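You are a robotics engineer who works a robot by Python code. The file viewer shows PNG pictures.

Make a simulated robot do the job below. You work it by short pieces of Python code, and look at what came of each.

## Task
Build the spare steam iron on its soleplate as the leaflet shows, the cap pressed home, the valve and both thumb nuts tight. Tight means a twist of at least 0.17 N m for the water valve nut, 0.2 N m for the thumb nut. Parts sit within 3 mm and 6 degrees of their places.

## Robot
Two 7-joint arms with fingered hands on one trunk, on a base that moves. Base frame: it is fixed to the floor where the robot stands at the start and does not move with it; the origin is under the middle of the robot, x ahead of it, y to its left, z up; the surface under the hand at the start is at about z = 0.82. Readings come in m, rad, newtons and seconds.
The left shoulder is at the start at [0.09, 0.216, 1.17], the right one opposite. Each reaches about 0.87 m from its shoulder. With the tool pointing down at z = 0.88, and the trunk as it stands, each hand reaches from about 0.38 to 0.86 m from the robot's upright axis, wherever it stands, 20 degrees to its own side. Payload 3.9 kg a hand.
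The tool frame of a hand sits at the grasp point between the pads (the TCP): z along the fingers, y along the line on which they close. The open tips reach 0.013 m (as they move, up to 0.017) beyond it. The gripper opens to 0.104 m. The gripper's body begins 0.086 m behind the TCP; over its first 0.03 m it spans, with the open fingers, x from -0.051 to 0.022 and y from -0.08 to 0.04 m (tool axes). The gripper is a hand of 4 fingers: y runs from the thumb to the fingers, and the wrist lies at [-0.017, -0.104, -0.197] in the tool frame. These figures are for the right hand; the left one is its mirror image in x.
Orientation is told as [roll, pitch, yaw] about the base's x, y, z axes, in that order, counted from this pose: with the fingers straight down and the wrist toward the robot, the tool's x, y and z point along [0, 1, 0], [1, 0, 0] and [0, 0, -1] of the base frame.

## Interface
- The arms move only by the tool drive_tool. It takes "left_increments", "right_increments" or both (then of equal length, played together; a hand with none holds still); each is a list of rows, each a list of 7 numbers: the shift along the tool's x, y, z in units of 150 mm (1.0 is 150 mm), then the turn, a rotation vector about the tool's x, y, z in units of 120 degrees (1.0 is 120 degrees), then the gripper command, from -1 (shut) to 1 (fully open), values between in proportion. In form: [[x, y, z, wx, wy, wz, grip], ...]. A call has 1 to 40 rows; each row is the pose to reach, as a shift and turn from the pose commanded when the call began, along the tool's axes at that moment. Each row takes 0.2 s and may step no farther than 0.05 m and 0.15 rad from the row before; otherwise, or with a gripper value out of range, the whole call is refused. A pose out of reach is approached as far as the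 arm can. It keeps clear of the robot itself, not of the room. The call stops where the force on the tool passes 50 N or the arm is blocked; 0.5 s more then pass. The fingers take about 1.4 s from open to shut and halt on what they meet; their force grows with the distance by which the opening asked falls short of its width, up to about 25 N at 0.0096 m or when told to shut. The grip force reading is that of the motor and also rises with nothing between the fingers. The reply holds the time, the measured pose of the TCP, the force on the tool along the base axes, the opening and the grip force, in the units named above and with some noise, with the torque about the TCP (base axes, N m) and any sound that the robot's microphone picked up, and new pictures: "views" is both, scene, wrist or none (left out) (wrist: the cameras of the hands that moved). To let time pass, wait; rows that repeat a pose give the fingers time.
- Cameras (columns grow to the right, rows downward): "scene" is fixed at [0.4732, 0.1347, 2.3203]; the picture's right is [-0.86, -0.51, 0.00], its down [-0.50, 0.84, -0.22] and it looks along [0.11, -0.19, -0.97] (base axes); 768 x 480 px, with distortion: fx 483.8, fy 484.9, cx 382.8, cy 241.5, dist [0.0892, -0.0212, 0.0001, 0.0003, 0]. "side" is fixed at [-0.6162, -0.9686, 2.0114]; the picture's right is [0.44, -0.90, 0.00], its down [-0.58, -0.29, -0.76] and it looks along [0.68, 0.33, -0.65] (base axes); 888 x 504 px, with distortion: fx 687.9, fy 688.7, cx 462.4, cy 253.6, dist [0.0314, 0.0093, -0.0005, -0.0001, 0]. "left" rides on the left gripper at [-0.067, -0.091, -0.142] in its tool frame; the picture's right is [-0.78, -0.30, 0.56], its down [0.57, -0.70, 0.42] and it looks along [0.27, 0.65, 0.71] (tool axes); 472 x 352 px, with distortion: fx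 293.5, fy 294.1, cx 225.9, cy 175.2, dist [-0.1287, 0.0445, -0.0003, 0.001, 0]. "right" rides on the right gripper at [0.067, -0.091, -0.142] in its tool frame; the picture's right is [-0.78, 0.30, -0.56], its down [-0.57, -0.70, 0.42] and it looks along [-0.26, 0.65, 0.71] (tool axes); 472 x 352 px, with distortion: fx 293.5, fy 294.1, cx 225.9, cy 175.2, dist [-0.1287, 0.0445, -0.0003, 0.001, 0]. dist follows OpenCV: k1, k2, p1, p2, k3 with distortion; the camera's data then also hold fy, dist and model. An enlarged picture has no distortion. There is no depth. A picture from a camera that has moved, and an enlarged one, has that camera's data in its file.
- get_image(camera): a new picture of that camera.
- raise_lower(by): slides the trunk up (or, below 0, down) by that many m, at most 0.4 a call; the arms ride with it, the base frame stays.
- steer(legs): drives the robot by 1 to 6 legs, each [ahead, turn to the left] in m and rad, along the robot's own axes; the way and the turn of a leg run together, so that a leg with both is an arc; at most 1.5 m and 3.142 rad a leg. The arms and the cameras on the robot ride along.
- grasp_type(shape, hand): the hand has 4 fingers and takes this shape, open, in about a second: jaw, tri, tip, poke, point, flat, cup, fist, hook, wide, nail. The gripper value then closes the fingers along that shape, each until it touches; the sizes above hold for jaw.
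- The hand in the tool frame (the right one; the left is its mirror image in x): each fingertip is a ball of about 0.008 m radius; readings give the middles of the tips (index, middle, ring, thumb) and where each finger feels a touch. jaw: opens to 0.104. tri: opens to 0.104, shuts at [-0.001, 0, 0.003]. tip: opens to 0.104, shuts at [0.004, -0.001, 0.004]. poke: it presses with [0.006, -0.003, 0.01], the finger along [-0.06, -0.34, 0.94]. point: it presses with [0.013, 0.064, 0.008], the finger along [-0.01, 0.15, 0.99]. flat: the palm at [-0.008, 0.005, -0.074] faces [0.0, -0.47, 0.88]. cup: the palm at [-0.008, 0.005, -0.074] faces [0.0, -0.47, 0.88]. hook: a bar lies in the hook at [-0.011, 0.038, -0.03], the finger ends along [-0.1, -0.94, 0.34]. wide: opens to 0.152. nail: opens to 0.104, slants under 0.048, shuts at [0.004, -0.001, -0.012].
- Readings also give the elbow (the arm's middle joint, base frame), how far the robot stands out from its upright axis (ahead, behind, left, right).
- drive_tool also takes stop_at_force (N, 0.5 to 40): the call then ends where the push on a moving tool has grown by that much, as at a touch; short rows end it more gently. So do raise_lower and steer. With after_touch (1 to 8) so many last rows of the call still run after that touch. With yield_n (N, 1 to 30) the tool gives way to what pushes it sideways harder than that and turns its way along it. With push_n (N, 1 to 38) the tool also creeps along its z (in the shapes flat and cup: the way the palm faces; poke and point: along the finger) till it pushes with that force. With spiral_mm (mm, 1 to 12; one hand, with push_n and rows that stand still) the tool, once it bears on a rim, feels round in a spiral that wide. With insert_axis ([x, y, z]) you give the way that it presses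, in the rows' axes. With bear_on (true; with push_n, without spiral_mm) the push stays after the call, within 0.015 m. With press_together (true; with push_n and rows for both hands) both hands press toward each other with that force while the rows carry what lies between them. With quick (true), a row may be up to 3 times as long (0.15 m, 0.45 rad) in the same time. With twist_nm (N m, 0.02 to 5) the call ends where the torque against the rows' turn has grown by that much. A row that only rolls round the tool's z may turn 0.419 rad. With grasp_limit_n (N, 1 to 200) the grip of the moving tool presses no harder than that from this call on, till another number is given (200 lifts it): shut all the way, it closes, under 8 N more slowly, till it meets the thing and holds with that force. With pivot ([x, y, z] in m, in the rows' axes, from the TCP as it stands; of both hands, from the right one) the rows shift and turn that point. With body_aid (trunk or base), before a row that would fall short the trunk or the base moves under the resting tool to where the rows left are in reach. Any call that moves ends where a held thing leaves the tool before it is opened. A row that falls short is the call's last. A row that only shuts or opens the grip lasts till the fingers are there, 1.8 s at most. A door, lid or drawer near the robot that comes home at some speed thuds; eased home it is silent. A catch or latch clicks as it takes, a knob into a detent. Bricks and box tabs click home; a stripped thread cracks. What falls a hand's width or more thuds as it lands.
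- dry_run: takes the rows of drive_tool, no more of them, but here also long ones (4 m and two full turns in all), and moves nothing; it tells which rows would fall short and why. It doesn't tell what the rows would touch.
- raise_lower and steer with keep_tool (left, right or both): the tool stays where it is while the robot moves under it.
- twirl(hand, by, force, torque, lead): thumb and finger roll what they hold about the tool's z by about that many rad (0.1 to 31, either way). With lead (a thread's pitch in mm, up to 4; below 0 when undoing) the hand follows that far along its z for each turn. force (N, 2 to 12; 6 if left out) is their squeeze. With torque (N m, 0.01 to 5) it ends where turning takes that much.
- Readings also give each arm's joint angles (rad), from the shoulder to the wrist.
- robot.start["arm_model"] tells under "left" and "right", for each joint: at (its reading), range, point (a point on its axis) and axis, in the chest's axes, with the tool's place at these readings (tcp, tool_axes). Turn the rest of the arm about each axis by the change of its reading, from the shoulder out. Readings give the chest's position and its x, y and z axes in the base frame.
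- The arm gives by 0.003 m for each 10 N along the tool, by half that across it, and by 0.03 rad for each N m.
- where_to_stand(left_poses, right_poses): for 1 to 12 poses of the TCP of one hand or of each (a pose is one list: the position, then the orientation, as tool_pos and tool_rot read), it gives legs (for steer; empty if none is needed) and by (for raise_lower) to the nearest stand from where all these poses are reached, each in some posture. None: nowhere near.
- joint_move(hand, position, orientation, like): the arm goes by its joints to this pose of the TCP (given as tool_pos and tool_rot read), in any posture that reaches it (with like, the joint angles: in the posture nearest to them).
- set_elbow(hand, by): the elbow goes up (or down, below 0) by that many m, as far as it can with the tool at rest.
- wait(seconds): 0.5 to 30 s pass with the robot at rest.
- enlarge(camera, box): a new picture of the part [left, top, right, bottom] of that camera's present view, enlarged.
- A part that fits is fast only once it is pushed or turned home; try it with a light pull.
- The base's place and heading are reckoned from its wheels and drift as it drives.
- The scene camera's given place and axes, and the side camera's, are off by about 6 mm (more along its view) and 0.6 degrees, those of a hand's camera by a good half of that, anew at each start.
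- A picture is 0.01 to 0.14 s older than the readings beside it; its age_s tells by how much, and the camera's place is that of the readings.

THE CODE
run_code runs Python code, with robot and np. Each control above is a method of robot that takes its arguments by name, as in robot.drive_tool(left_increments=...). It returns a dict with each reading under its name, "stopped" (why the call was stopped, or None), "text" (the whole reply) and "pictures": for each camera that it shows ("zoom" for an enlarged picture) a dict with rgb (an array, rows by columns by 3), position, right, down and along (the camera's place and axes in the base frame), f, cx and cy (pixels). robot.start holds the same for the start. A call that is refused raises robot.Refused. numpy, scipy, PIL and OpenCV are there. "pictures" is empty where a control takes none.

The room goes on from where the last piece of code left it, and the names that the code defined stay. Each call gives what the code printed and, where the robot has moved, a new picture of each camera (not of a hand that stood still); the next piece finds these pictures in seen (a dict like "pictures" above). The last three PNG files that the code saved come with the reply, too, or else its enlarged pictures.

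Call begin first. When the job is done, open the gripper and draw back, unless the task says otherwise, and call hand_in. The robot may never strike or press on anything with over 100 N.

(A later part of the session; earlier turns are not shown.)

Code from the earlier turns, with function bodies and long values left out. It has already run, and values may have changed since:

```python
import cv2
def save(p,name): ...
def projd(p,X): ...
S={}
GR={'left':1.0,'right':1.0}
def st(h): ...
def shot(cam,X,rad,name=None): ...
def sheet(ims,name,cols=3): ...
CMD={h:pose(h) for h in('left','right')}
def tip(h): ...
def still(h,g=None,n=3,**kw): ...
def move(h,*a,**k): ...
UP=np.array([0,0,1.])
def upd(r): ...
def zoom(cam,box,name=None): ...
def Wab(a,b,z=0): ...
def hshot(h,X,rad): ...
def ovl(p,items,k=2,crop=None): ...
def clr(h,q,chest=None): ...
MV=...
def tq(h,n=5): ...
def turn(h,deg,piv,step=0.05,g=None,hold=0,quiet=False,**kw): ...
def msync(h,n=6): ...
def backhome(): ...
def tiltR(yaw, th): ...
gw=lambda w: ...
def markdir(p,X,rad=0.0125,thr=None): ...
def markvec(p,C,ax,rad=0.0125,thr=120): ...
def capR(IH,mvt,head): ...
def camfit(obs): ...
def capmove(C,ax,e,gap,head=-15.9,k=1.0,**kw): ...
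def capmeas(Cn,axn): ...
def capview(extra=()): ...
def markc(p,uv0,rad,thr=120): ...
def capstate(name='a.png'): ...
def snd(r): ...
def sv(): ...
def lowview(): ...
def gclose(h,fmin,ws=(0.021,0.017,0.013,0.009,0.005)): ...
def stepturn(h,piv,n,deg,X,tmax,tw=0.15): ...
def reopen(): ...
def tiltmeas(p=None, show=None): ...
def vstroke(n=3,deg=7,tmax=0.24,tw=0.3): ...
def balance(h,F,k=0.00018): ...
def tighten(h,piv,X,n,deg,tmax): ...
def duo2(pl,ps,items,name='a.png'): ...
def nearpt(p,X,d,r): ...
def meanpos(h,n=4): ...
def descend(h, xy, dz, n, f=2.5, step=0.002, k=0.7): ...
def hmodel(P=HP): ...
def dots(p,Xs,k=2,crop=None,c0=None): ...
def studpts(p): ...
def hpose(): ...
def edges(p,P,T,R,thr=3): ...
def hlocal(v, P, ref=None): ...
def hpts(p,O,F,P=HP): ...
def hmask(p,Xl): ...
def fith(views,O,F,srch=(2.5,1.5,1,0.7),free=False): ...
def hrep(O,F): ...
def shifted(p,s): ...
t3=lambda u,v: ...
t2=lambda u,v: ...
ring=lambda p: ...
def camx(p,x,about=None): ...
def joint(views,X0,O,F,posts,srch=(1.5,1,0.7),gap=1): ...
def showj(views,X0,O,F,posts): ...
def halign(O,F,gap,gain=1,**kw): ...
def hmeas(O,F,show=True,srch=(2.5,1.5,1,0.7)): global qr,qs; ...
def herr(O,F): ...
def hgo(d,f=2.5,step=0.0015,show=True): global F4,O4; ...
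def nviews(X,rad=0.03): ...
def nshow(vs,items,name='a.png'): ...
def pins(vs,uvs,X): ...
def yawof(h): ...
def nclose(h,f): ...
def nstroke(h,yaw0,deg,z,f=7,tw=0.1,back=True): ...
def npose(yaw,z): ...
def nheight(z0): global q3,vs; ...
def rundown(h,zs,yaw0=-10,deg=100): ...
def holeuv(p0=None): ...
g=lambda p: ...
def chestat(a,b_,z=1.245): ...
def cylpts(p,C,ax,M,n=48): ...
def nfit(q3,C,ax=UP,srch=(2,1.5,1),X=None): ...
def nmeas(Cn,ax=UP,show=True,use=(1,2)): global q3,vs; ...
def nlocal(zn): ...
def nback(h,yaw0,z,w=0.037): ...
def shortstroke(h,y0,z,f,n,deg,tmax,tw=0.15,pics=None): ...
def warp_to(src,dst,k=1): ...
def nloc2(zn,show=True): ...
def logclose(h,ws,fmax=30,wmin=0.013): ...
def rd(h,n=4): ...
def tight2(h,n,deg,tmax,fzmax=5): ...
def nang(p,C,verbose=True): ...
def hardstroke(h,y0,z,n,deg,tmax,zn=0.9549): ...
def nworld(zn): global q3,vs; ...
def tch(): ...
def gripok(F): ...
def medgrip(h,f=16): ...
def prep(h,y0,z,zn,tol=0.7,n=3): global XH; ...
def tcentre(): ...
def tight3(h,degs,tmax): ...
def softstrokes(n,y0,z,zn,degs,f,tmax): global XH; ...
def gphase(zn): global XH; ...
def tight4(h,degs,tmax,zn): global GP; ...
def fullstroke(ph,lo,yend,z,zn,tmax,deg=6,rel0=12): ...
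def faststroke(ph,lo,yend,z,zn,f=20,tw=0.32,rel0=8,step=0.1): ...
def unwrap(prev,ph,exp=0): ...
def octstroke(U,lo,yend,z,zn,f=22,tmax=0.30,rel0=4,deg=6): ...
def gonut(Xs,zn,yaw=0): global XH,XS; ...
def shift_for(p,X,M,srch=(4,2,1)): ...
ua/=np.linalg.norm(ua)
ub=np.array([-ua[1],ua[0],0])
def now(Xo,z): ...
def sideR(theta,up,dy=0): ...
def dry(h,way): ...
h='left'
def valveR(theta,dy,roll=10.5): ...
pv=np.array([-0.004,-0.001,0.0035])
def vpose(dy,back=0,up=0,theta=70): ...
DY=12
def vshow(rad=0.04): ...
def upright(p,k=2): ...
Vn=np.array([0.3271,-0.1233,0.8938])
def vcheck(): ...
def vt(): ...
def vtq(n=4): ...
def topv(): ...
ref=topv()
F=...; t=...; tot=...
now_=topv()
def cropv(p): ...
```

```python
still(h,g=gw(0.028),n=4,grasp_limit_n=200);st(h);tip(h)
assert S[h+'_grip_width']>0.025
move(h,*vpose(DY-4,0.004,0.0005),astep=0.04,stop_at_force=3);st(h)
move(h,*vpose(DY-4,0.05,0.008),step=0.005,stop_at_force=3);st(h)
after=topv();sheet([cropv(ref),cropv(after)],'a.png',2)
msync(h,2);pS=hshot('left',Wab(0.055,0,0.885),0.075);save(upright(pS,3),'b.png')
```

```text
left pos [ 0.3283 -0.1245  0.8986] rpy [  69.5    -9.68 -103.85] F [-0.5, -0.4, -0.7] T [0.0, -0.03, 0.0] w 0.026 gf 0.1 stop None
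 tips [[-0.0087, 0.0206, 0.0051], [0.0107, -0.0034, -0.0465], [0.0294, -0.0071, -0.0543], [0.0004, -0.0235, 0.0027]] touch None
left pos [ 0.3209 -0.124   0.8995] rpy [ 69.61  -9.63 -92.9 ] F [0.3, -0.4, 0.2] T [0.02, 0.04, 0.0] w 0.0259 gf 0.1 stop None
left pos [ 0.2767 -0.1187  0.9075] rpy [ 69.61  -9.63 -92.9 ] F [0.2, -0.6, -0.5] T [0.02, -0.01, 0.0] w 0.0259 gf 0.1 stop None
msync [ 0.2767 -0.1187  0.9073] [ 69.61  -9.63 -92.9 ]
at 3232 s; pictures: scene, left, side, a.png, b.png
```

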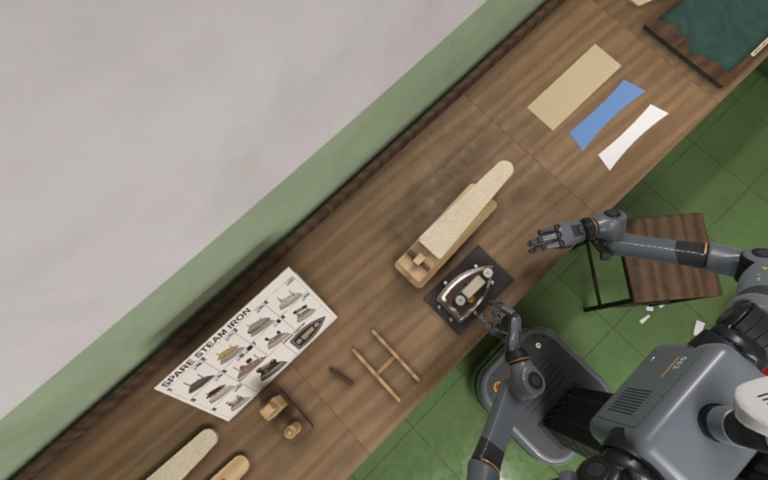

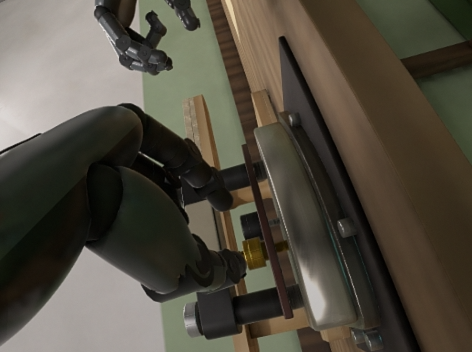

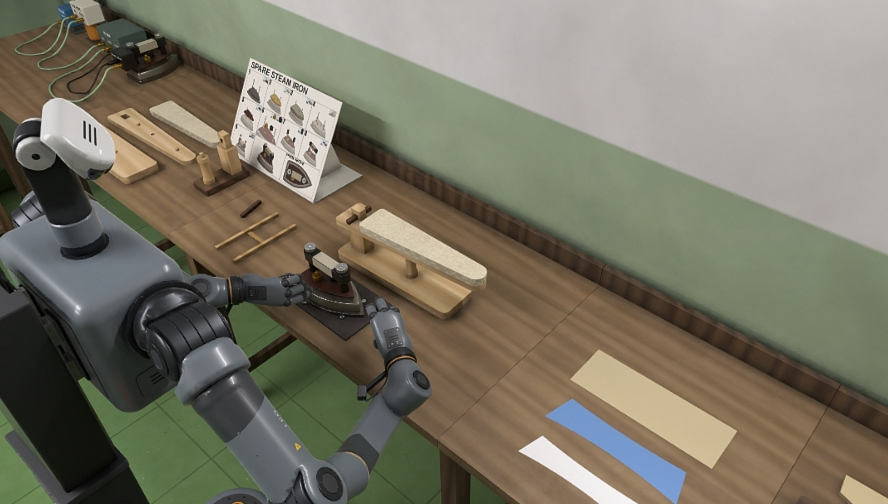

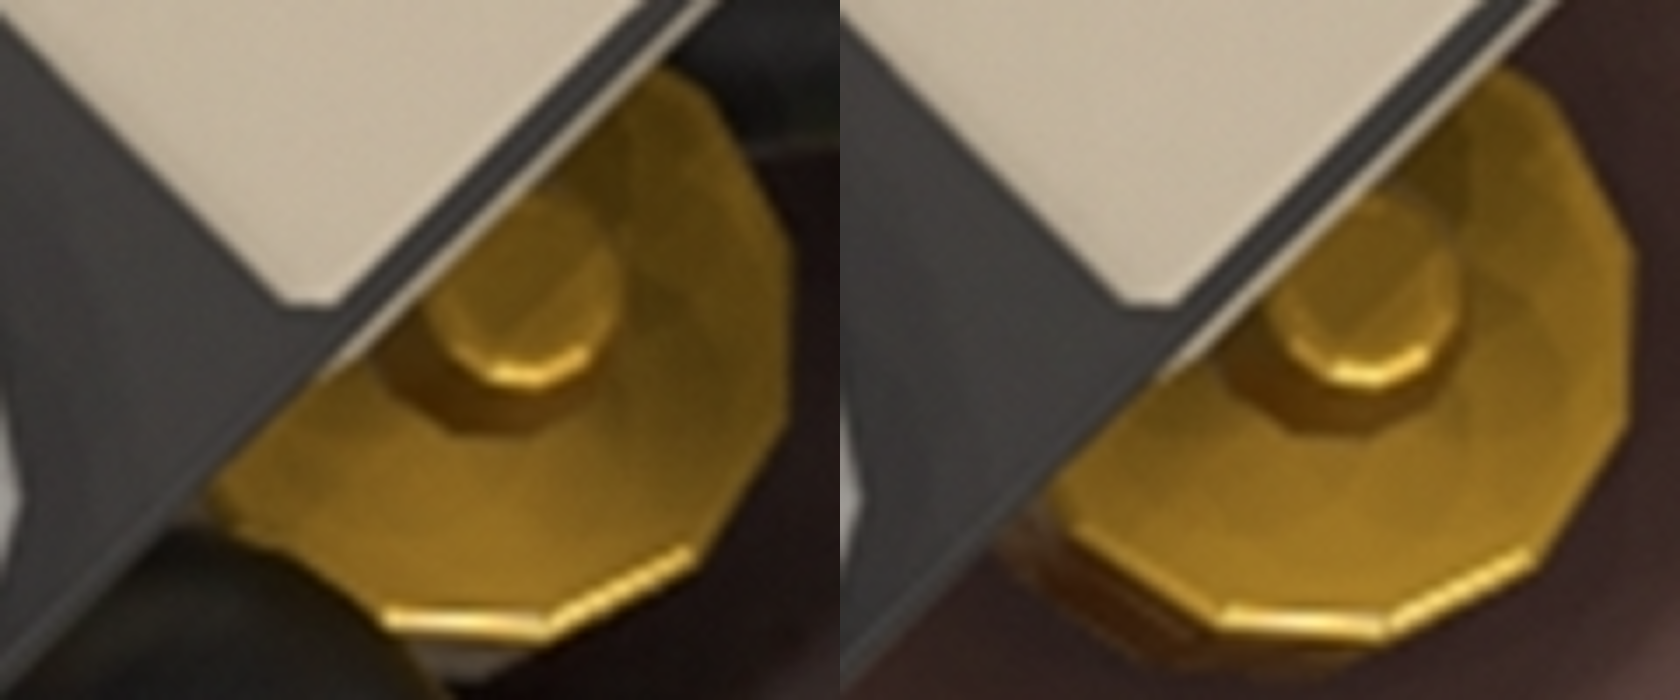

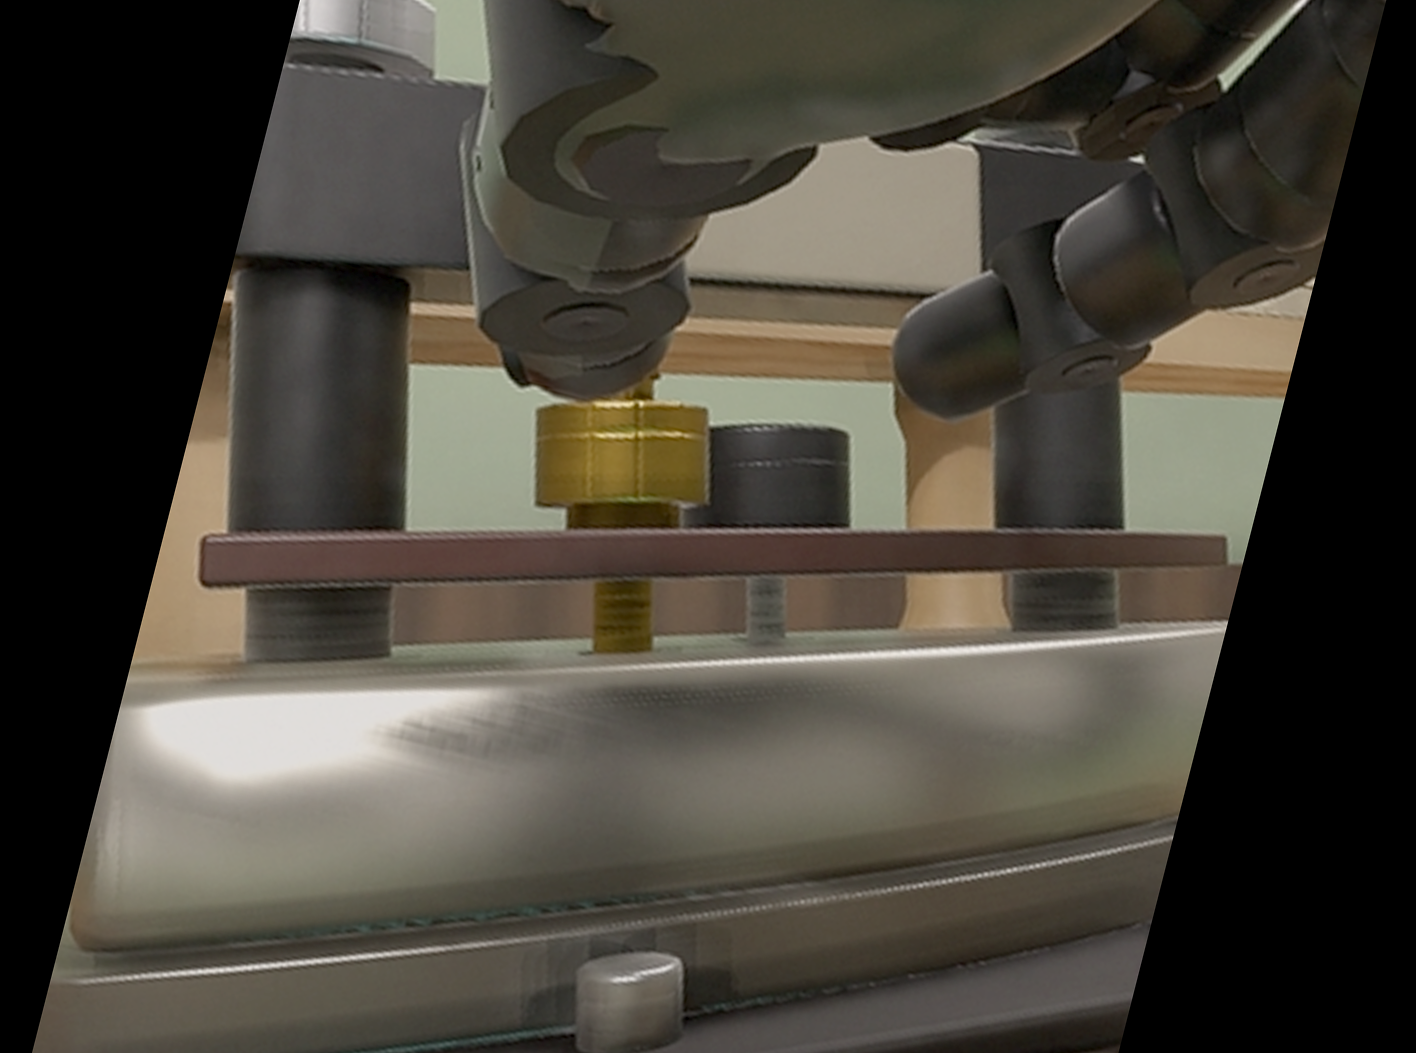

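```python
way=[vpose(3,0.05,0.10),(Wab(0.02,-0.06,1.04),sideR(30,'+x',0)),(Wab(-0.08,-0.04,1.07),tiltR(-60,0)),(Wab(-0.17,-0.01,1.07),tiltR(-40,0))]
print(dry('left',way)[0][:250])
move('left',*way[-1],via=way[:-1],check=True,stop_at_force=6);st('left')
msync('right',2)
wayr=[(Wab(0.30,-0.03,1.0),tiltR(46,54)),(Wab(0.33,-0.03,1.08),tiltR(40,45))]
print(dry('right',wayr)[0][:250])
move('right',*wayr[-1],via=wayr[:-1],check=True,stop_at_force=6);st('right')
for hh in('left','right'):
    upd(robot.grasp_type(shape='jaw',hand=hh));GR[hh]=1;still(hh,g=1,n=3,grasp_limit_n=200);st(hh);print(clr(hh,S[hh+'_joint angles']))
r=upd(robot.wait(seconds=3))
n1=robot.get_image(camera='scene')['pictures']['scene']['rgb'];n2=robot.get_image(camera='side')['pictures']['side']['rgb']
s1=robot.start['pictures']['scene']['rgb'];s2=robot.start['pictures']['side']['rgb']
def dif(a,b):return (np.abs(cv2.GaussianBlur(a.astype('f4'),(0,0),0.8)-cv2.GaussianBlur(b.astype('f4'),(0,0),0.8)).max(2)*4).clip(0,255).astype('u1')[...,None].repeat(3,2)
sheet([s1,n1,dif(s1,n1)],'a.png',2);sheet([s2,n2,dif(s2,n2)],'b.png',2)
a=shot('side',Wab(0.06,0,0.88),0.09);b=shot('scene',Wab(0.06,0,0.88),0.11);sheet([a,b],'c.png',2)
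```

```text
every row is in reach
left pos [0.3915 0.0733 1.0696] rpy [  0.     0.   -40.31] F [-0.3, -0.1, -0.1] T [-0.01, -0.01, -0.01] w 0.0259 gf 0.0 stop None
msync [ 0.2423 -0.3457  0.9204] [  0.06 -56.09  43.92]
every row is in reach
right pos [ 0.2357 -0.4038  1.0807] rpy [  0.17 -45.26  39.96] F [-0.3, -0.2, -0.3] T [-0.01, 0.02, 0.01] w 0.0333 gf 0.1 stop None
left pos [0.3914 0.073  1.0697] rpy [  0.11   0.   -40.31] F [-0.4, -0.6, 0.5] T [-0.02, -0.01, 0.0] w 0.0969 gf 0.1 stop None
{'board': 0.304, 'studs': 0.286, 'table': 0.356, 'leaflet': 0.261, 'rail': 0.595, 'wall': 0.521, 'pegs': 0.381, 'flat': 0.592}
right pos [ 0.2359 -0.4038  1.0805] rpy [  0.06 -45.15  40.02] F [-0.2, -0.7, -0.1] T [0.0, -0.03, 0.0] w 0.0944 gf 0.1 stop None
{'board': 0.24, 'studs': 0.365, 'table': 0.22, 'leaflet': 0.772, 'rail': 0.589, 'wall': 0.56, 'pegs': 0.965, 'flat': 1.136}
at 3266 s; pictures: scene, right, left, side, a.png, b.png, c.png
```

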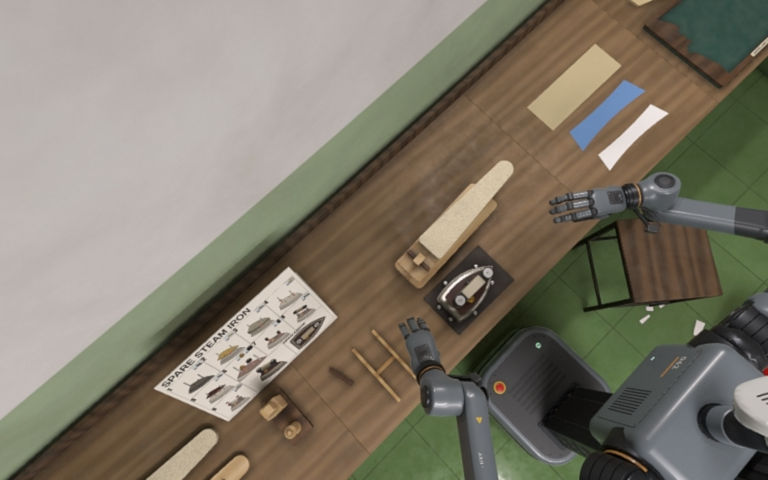

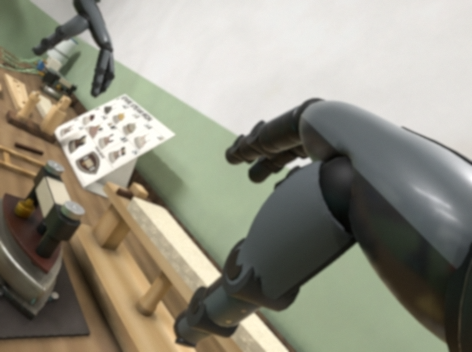

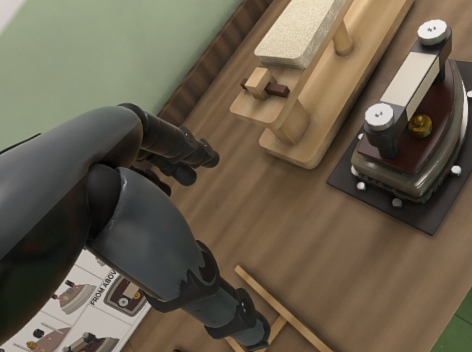

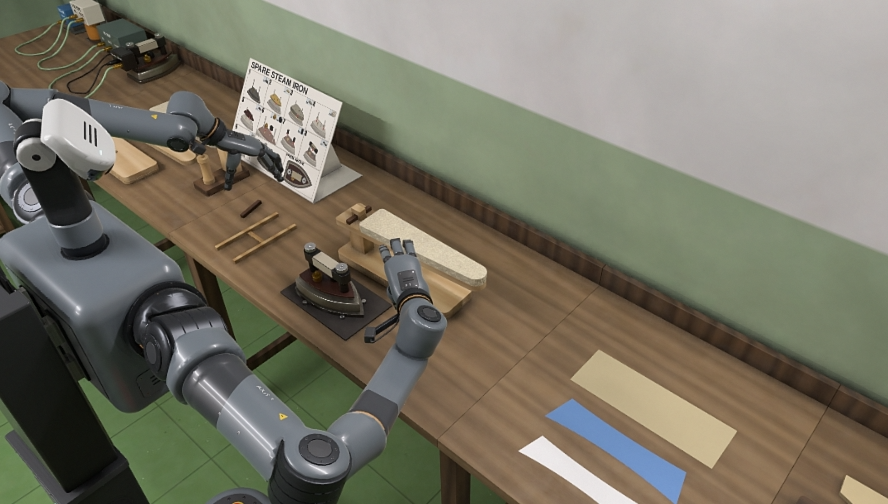

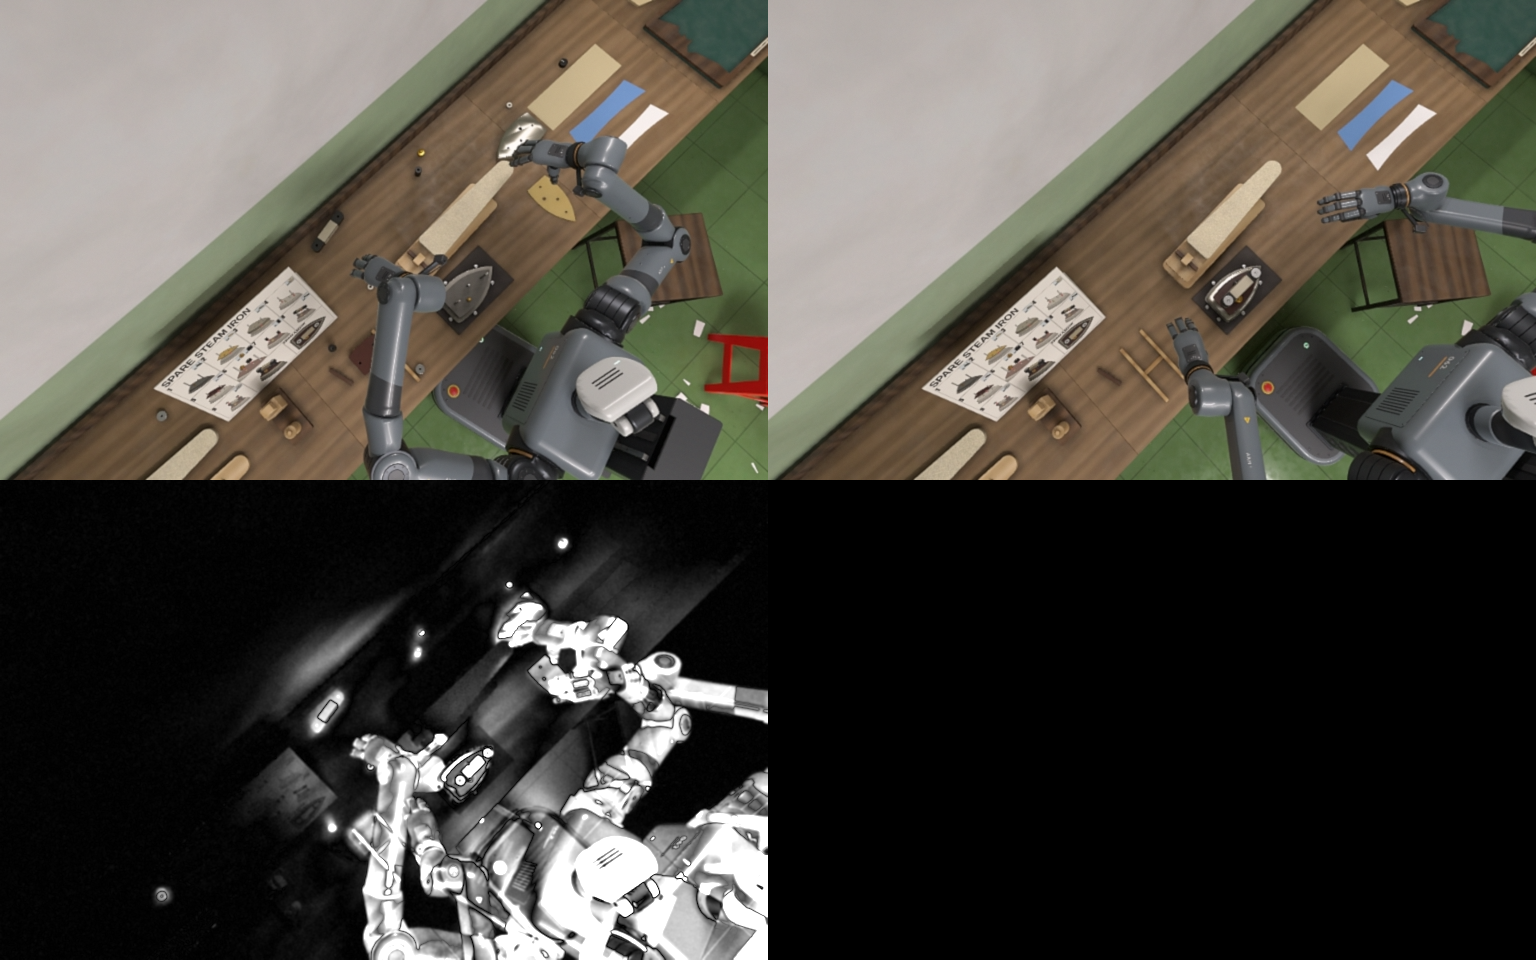

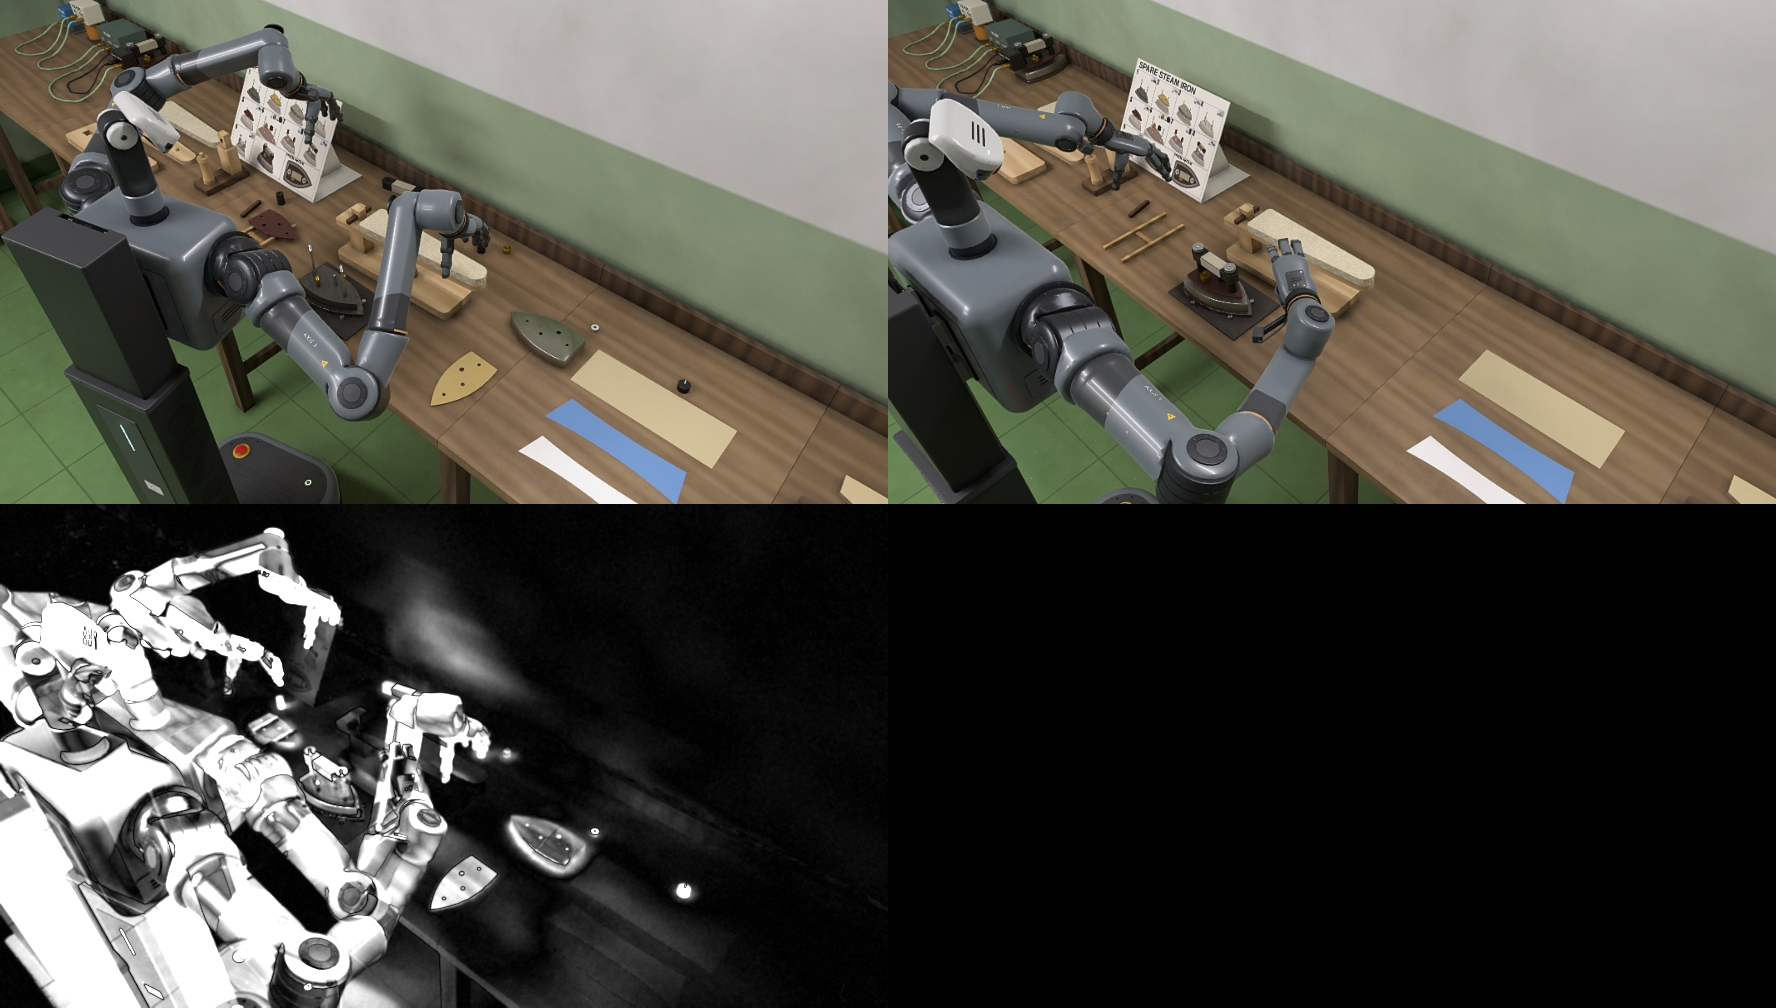

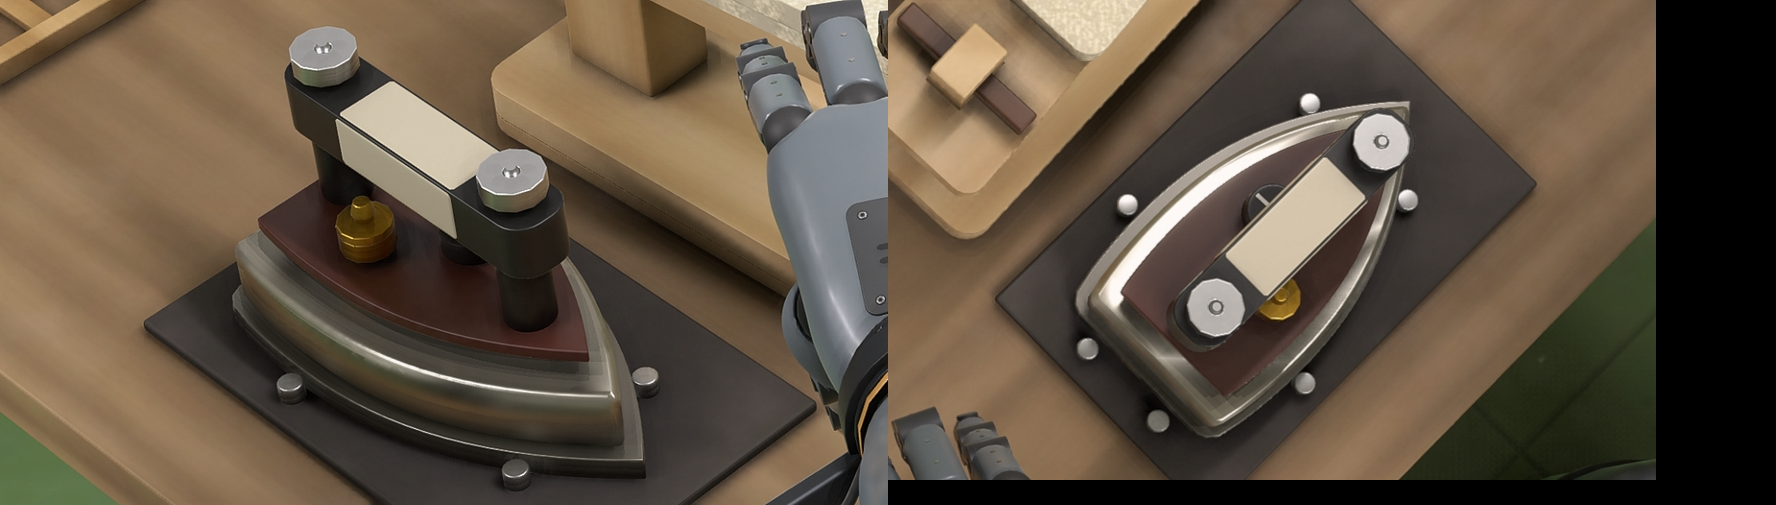

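Request:
hand_in()

```text
Handed in.
```

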